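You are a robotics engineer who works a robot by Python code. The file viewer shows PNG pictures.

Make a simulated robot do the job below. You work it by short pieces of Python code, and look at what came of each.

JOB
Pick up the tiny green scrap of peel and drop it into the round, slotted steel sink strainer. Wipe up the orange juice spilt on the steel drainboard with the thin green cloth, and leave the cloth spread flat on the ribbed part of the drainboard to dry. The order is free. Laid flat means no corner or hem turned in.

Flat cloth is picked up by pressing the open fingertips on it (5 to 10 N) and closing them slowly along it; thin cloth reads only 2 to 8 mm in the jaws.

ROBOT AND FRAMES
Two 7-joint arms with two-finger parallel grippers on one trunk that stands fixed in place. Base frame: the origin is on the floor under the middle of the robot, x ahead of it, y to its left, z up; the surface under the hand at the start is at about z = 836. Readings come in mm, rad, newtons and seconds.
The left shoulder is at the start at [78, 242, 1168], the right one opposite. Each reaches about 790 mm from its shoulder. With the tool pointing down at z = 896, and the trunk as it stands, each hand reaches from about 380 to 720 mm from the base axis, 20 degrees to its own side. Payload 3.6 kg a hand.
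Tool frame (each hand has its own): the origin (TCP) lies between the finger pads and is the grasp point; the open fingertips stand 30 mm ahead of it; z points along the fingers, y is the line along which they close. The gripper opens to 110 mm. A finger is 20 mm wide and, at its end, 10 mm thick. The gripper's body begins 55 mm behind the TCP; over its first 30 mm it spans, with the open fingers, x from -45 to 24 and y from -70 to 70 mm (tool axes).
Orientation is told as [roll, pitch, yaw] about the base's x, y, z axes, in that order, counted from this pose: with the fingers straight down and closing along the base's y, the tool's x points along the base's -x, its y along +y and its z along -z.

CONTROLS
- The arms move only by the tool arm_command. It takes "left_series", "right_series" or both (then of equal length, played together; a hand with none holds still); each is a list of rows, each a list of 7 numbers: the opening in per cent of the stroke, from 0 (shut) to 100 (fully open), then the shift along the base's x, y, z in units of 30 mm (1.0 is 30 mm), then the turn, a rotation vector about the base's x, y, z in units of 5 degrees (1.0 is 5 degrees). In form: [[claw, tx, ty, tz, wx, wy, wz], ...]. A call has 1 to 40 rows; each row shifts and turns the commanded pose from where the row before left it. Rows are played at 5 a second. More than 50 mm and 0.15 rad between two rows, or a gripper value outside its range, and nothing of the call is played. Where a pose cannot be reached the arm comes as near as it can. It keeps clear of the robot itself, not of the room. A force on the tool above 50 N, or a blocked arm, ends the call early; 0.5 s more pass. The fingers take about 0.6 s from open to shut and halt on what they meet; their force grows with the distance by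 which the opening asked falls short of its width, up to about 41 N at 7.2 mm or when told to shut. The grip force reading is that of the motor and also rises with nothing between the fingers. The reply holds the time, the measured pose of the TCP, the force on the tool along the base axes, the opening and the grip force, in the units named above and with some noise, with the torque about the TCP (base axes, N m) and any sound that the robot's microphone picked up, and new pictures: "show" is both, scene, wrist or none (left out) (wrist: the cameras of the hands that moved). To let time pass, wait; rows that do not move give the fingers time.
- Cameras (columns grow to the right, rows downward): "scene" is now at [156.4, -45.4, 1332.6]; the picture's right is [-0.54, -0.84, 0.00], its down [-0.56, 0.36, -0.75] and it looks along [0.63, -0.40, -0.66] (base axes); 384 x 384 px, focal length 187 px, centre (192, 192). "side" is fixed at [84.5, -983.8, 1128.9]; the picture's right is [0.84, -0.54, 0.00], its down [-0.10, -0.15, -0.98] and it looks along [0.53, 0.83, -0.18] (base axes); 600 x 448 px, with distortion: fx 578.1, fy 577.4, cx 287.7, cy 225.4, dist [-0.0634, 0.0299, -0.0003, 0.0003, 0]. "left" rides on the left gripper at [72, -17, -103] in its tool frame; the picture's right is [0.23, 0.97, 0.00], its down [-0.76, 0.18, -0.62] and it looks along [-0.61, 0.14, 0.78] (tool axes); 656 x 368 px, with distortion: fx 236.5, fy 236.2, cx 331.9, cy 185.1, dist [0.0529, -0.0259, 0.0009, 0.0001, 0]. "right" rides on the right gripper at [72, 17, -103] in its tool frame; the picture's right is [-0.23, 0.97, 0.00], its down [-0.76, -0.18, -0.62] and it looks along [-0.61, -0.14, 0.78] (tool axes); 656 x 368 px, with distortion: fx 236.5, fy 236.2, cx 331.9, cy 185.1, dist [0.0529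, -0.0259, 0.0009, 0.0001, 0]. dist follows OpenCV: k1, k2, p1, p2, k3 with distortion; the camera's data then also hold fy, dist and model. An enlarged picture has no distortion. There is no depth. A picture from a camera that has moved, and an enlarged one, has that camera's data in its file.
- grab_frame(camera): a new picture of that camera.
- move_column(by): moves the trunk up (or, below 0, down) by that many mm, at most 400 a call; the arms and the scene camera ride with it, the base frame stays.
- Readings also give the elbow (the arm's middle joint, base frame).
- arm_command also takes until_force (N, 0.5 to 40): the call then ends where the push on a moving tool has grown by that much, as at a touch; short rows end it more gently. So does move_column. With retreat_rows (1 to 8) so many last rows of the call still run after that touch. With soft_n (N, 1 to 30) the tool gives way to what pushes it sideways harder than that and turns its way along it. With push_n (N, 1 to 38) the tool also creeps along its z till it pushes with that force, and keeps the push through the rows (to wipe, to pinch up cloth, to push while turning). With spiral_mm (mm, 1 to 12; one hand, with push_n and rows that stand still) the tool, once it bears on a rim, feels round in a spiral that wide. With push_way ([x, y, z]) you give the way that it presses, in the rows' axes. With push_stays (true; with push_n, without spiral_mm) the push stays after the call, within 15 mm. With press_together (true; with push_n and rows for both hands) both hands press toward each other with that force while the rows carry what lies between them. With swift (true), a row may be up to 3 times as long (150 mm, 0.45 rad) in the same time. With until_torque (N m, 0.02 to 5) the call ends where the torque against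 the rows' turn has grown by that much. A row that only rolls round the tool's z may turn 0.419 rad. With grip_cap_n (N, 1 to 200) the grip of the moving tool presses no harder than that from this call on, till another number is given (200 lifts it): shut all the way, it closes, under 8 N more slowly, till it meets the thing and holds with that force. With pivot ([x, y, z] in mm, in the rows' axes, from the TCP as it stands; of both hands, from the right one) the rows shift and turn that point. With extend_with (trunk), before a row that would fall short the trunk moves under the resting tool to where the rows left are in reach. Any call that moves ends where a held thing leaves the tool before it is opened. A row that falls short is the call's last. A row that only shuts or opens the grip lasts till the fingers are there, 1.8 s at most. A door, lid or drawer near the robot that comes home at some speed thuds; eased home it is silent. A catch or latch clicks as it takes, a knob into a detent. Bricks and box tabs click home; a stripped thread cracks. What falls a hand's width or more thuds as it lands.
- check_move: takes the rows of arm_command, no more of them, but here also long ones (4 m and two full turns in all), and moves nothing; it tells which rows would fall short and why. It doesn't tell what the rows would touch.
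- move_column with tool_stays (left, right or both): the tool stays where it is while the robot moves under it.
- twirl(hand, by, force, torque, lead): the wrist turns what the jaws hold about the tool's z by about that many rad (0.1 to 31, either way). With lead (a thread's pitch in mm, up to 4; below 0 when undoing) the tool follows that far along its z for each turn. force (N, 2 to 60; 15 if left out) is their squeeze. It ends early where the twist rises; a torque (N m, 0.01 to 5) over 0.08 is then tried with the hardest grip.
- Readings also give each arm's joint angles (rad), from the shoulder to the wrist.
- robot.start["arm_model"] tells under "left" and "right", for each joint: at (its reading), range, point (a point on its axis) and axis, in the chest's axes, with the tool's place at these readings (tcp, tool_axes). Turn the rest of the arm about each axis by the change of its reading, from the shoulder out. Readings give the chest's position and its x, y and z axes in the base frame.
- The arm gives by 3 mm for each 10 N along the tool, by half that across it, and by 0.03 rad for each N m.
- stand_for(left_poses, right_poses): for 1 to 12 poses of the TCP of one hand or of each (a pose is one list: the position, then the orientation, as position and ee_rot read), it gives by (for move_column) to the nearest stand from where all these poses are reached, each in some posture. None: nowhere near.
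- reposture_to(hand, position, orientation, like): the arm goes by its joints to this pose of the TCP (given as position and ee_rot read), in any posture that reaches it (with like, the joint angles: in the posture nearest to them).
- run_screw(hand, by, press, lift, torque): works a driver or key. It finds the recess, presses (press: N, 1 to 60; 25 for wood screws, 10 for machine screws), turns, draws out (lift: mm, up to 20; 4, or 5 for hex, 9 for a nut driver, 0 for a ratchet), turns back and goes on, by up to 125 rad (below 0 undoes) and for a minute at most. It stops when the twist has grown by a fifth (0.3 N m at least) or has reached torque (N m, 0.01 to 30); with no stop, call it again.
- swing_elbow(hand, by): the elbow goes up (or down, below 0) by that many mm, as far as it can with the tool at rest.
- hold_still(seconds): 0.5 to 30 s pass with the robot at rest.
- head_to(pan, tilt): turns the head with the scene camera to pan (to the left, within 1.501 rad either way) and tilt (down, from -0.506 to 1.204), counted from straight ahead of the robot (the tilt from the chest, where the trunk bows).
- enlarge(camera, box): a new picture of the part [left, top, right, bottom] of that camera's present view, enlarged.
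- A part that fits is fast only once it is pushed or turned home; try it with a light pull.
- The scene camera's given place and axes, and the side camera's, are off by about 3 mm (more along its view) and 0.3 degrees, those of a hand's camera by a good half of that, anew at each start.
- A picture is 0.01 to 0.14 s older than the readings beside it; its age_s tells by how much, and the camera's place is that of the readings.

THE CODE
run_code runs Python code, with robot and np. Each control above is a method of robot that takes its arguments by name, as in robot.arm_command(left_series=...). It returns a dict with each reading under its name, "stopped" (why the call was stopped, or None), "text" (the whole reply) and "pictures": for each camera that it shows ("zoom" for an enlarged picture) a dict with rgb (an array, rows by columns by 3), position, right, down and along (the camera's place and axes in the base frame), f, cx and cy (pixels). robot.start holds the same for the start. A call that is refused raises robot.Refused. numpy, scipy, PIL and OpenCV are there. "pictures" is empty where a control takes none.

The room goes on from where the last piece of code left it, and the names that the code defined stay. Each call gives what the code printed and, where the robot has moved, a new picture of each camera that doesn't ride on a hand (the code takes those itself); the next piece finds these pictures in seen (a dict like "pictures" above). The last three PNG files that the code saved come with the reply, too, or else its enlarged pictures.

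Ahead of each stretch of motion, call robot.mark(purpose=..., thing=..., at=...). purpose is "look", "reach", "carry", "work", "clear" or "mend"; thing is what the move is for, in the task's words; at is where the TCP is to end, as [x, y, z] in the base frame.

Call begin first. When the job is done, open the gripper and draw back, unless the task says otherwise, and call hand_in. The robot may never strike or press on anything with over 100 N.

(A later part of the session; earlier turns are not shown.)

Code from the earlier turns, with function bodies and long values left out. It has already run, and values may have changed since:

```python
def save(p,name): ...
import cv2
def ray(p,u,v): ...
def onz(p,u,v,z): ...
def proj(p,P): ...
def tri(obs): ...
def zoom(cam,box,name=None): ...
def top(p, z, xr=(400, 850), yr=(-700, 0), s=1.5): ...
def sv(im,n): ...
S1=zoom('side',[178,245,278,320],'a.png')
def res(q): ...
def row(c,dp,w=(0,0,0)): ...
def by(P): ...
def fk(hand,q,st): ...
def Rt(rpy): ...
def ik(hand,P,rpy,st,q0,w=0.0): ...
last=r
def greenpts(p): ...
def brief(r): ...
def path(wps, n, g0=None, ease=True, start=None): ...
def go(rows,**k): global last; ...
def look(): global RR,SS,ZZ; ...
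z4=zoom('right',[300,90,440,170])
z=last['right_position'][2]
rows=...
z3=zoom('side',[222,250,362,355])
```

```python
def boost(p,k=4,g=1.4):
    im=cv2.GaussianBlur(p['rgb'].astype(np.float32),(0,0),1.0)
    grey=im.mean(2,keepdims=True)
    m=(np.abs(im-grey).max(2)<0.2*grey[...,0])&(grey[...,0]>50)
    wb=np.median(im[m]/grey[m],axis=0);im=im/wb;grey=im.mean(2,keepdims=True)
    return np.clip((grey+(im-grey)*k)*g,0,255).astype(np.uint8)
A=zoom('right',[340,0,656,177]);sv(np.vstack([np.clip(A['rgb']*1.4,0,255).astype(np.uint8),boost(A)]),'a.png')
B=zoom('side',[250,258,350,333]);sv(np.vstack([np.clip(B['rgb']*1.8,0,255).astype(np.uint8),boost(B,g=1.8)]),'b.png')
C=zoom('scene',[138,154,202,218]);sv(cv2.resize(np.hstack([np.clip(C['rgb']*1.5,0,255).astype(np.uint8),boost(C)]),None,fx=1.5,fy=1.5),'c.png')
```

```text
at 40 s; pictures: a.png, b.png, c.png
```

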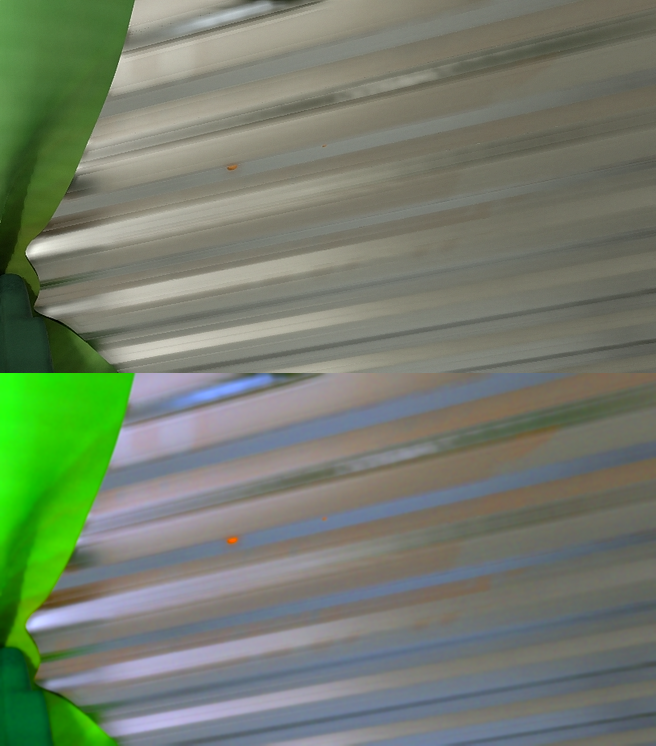

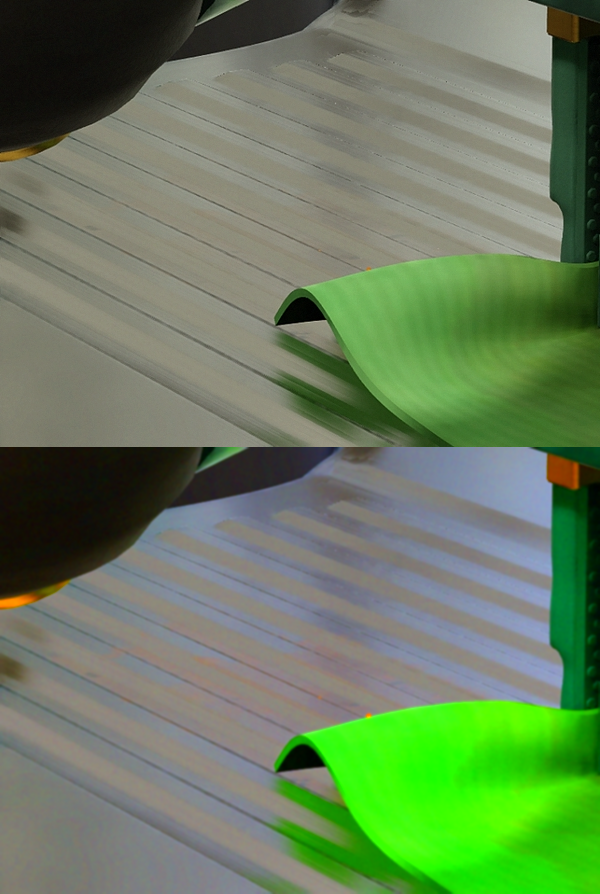

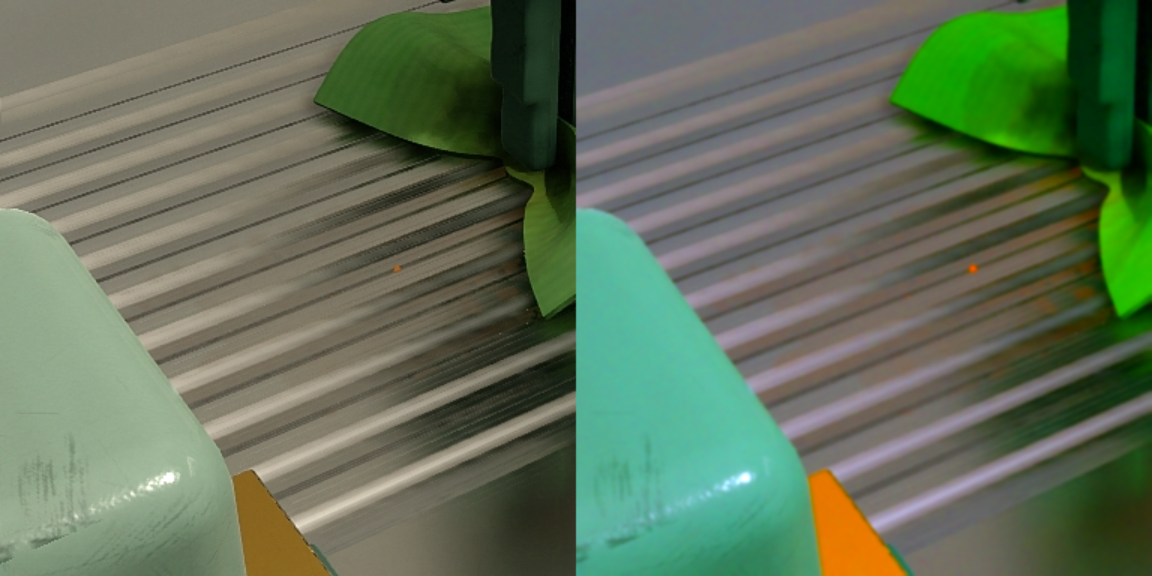

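```python
A0,B0,C0=A,B,C
robot.mark(purpose='work',thing='orange juice on the drainboard',at=[632,-300,868])
z=last['right_position'][2]
rows=path([(606,-296,z,0,0),(588,-255,z,5,0),(582,-205,z,22,0),(589,-165,z,40,0),(601,-158,z,43,0),(609,-175,z,33,0),(614,-220,z,10,0),(622,-265,z,0,0),(632,-302,z,0,0)],40,g0=0)
print(np.abs(np.array(rows))[:,1:].max(0),robot.check_move(right_series=rows)['text'])
go(rows,push_n=7)
def film():
    global A,B,C
    A=zoom('right',[340,0,656,177]);sv(np.vstack([np.clip(A['rgb']*1.4,0,255).astype(np.uint8),boost(A)]),'a.png')
    B=zoom('side',[250,258,350,333]);sv(np.vstack([np.clip(B['rgb']*1.8,0,255).astype(np.uint8),boost(B,g=1.8)]),'b.png')
    C=zoom('scene',[138,154,202,218]);sv(cv2.resize(np.hstack([np.clip(C['rgb']*1.5,0,255).astype(np.uint8),boost(C)]),None,fx=1.5,fy=1.5),'c.png')
film()
```

```text
[0.31 0.4  0.   0.   0.   1.37] every row is in reach
t 48.2 pos [630.6, -303.3, 868.8] rot [ 0.3 -0.2  0.1] F [0.2, 1.8, 7.8] T [0.05, 0.02, 0.07] gap 4.8 grip 25.3 stop None
  > right joints allow a turn about the tool's z of: [2.094, -4.712]
at 48 s; pictures: scene, side, a.png, b.png, c.png
```

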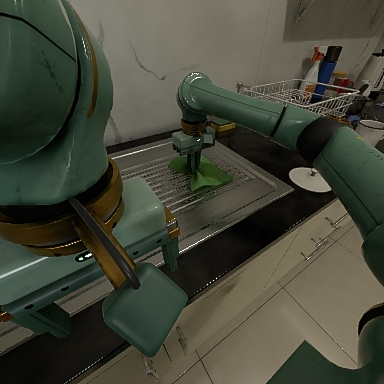

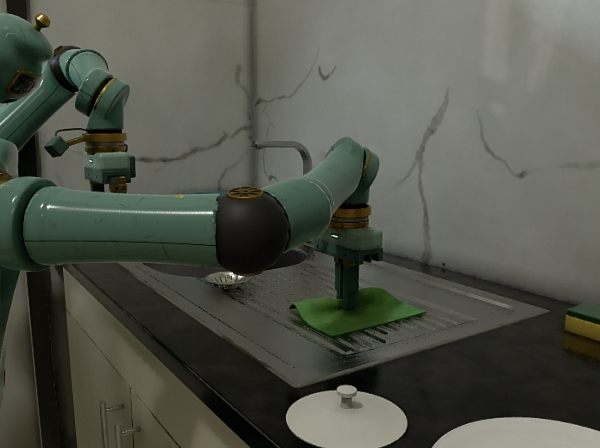

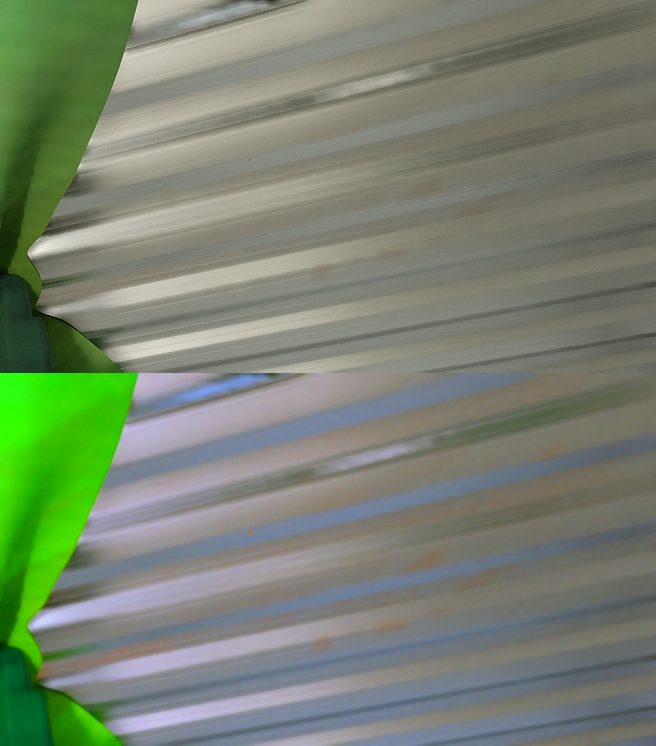

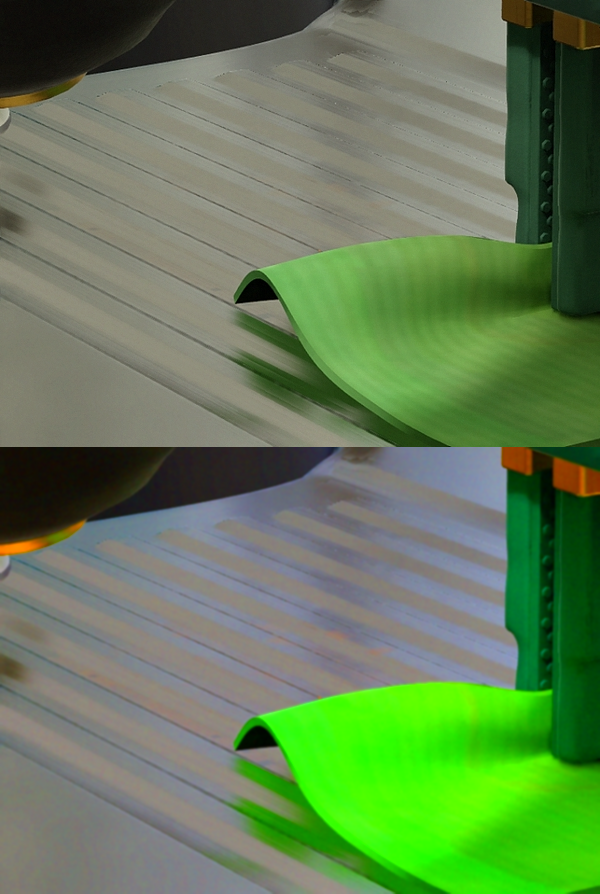

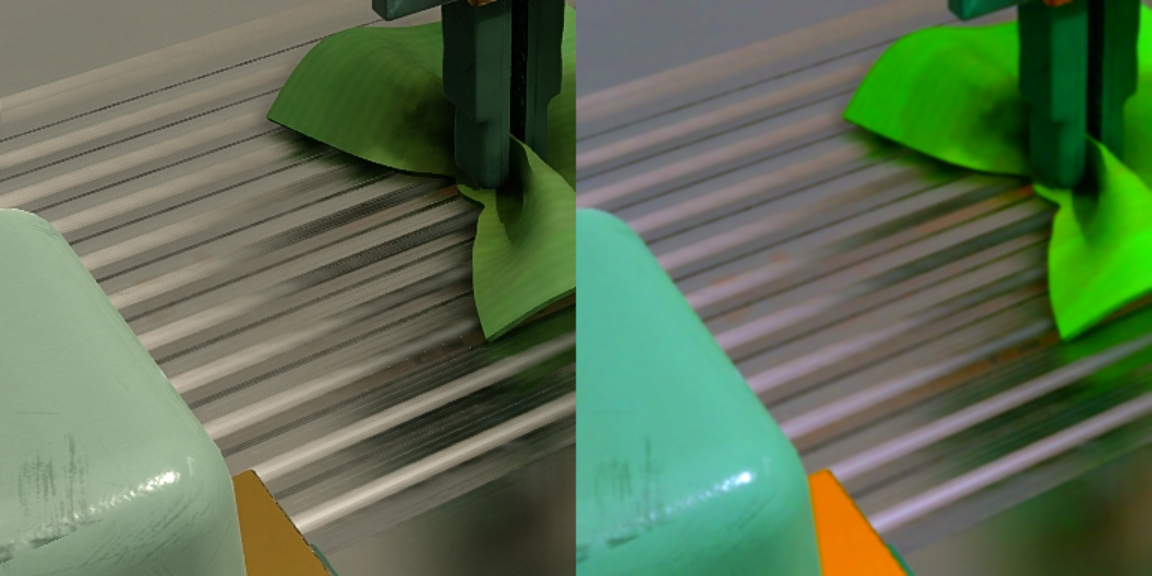

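```python
robot.mark(purpose='work',thing='thin green cloth',at=[631,-303,869])
go([row(g,[0,0,0]) for g in (10,16,22,28,34,39,42.5,42.5)],push_n=4)
look()
```

```text
t 55.8 pos [630.8, -304.4, 868.5] rot [ 0.1  0.  -0.3] F [-0.4, -0.5, 4.8] T [-0.02, -0.03, 0.01] gap 46.6 grip 0.1 stop None
  > right joints allow a turn about the tool's z of: [2.094, -4.712]
at 56 s; pictures: scene, side, a.png, b.png, c.png
```

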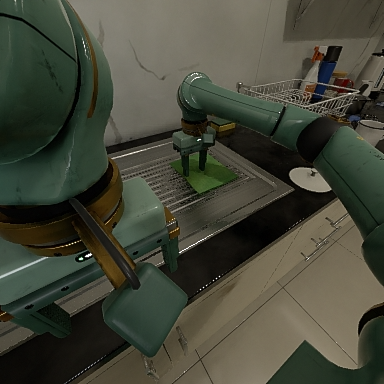

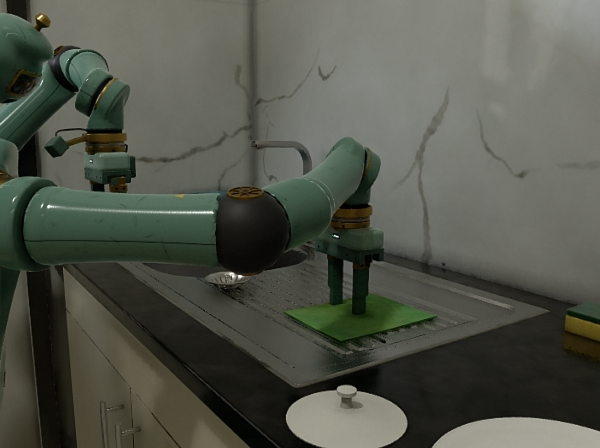

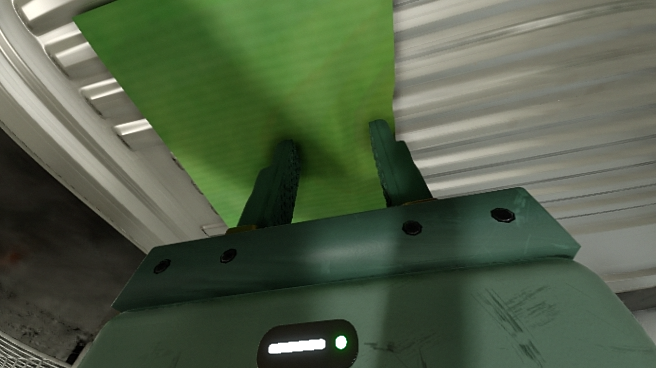

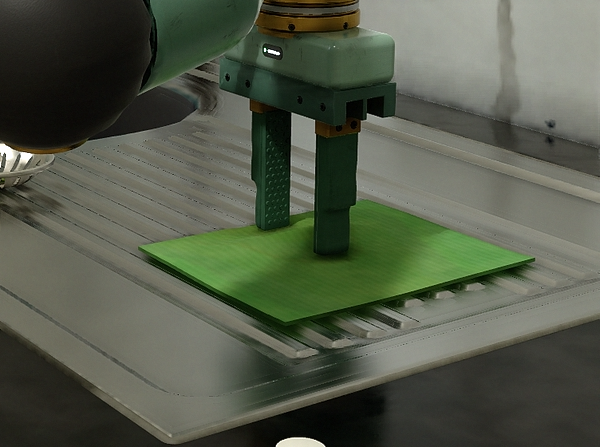

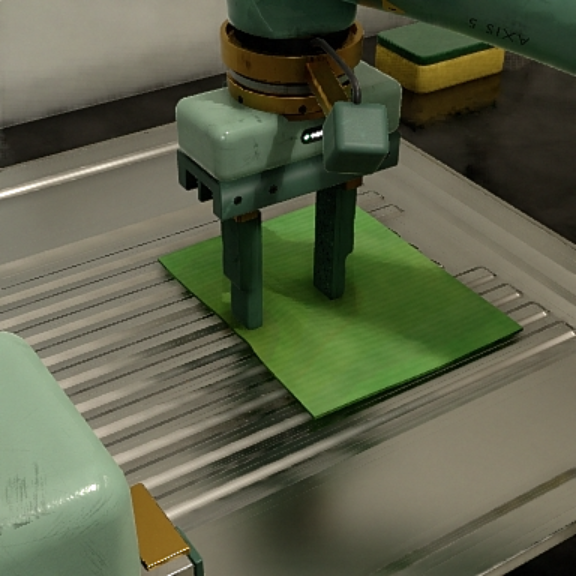

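```python
for a,b in (((139,247),(315,415)),((284,322),(522,327)),((535,259),(345,198)),((345,194),(158,259))):
    print(onz(ZZ,*a,840),onz(SS,b[0]/1.5,b[1]/1.5,840))
print('rib ends',onz(ZZ,305,355,837),onz(ZZ,447,295,837),onz(ZZ,565,278,837))
rows=path([(630,-305,890,0,47),(615,-315,950,0,80),(500,-380,1030,0,110)],10)
print(robot.check_move(right_series=rows)['text'])
```

```text
[ 539.61 -266.1   840.  ] [ 542.64 -263.94  840.  ]
[ 538.81 -407.65  840.  ] [ 541.67 -407.1   840.  ]
[ 722.36 -409.25  840.  ] [ 717.48 -407.34  840.  ]
[ 714.11 -248.66  840.  ] [ 717.97 -263.24  840.  ]
rib ends [ 525.42 -441.79  837.  ] [ 643.34 -418.81  837.  ] [ 718.82 -435.24  837.  ]
every row is in reach
at 56 s; pictures: scene, side
```

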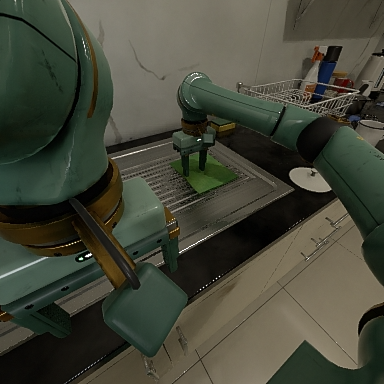

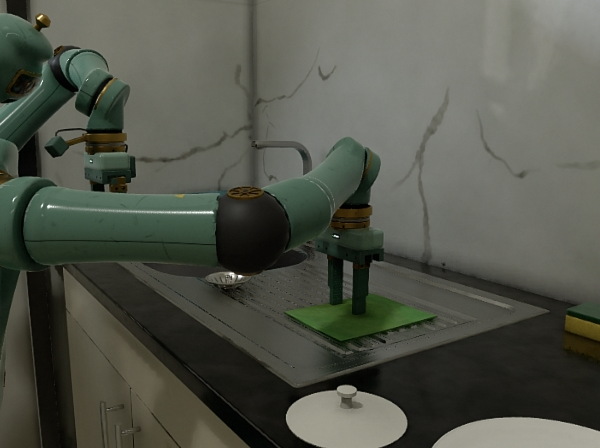

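```python
robot.mark(purpose='clear',thing='thin green cloth',at=[520,-365,1020])
go(path([(630.5,-304.5,890,0,47),(615,-315,950,0,80),(520,-365,1020,0,110)],10))
RR=robot.grab_frame(camera='right')['pictures']['right']
E1=zoom('side',[190,230,470,420]); sv(np.clip(E1['rgb']*1.7,0,255).astype(np.uint8),'a.png')
u,v=proj(RR,[531,-92,850])[0];print(u,v)
LL=robot.grab_frame(camera='left')['pictures']['left'];print(proj(LL,[531,-92,850]))
sv(np.vstack([RR['rgb'],LL['rgb']]),'b.png')
E2=zoom('scene',[130,115,280,265]); sv(top(E2,840,xr=(420,820),yr=(-680,-100),s=1.7),'c.png')
```

```text
t 58.3 pos [520.7, -365.7, 1018.0] rot [0.1 0.1 0.1] F [0.4, -1.0, 0.6] T [-0.01, -0.01, -0.03] gap 109.9 grip 0.1 stop None
  > right joints allow a turn about the tool's z of: [1.745, -4.538]
612.9777709126951 27.333868102901874
[[252.19 216.69]]
at 58 s; pictures: scene, side, a.png, b.png, c.png
```

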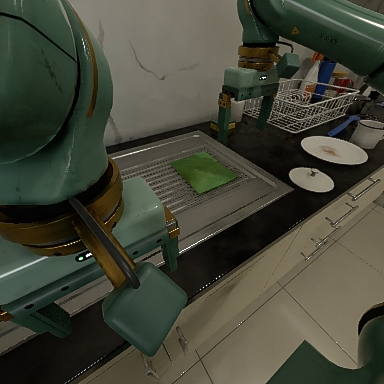

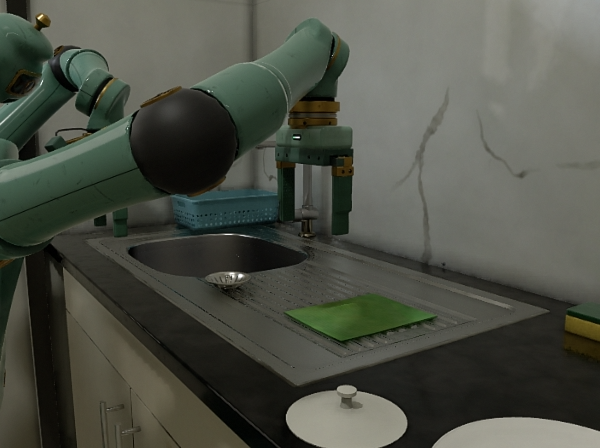

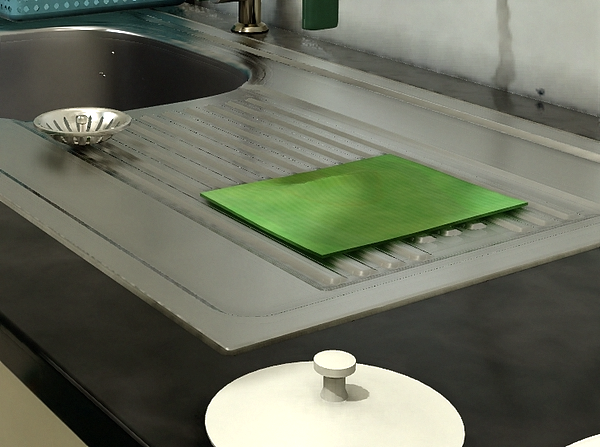

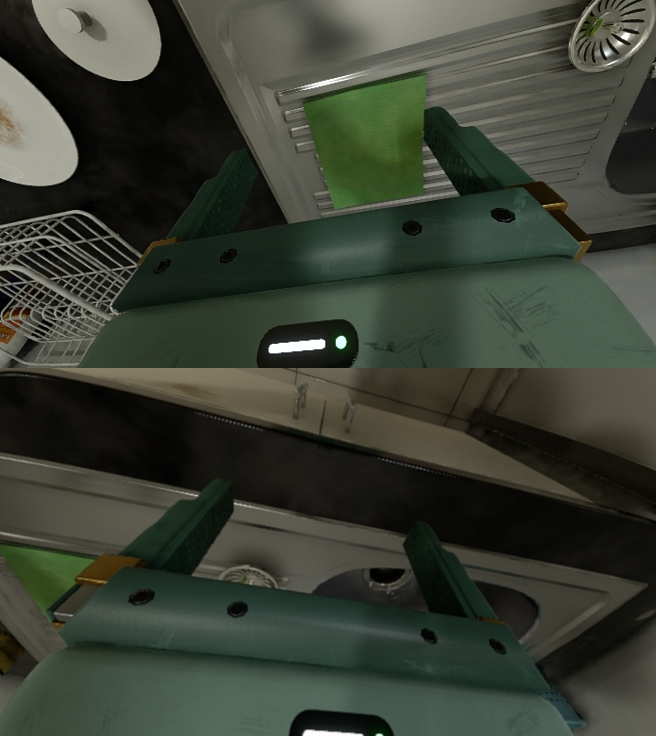

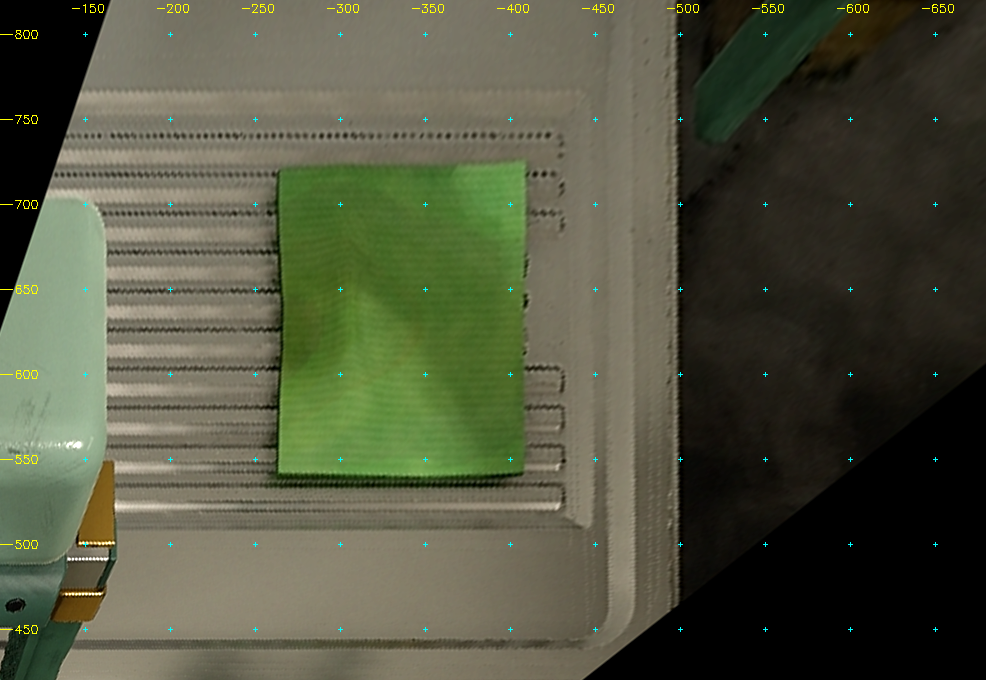

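```python
zoom('right',[530,0,656,75],'a.png')
E=zoom('side',[280,255,445,378]); sv(np.clip(E['rgb']*1.6,0,255).astype(np.uint8),'b.png')
E=zoom('side',[178,245,278,320]); sv(np.clip(np.hstack([S1['rgb'],E['rgb']])*1.5,0,255).astype(np.uint8),'c.png')
```

```text
at 58 s; pictures: a.png, b.png, c.png
```

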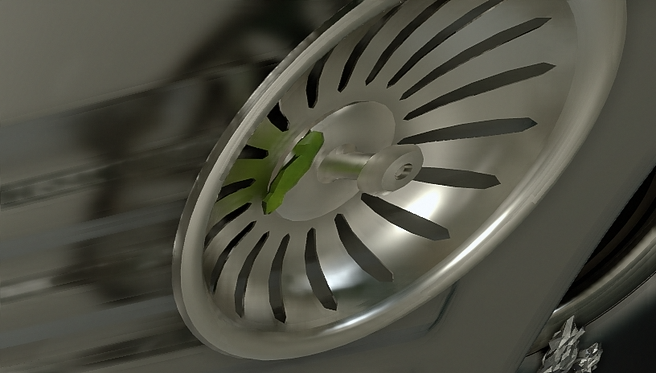

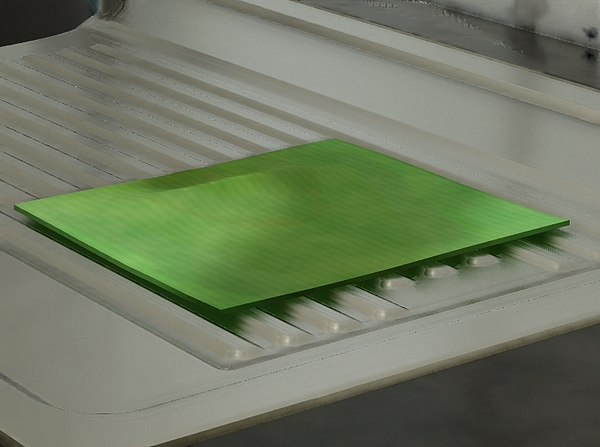

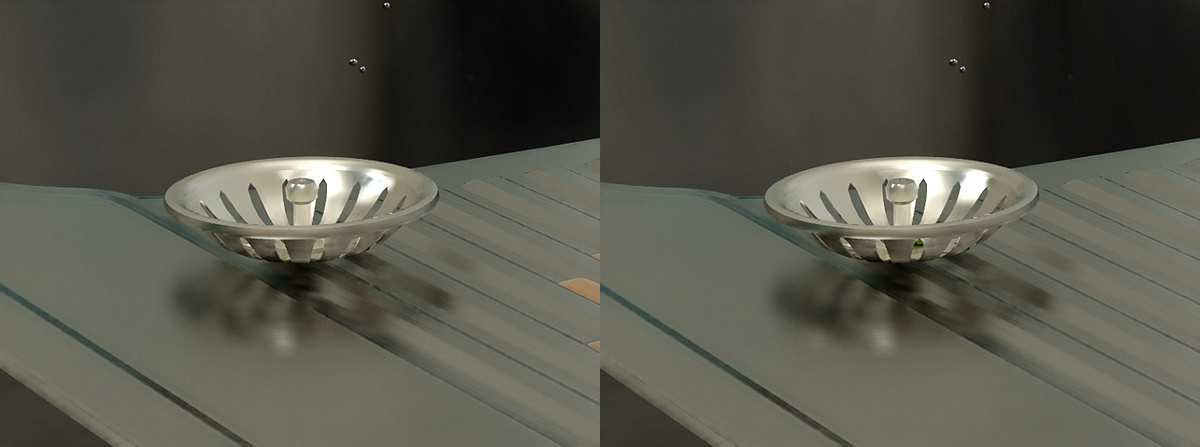

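Request:
hand_in()

```text
Handed in.
```

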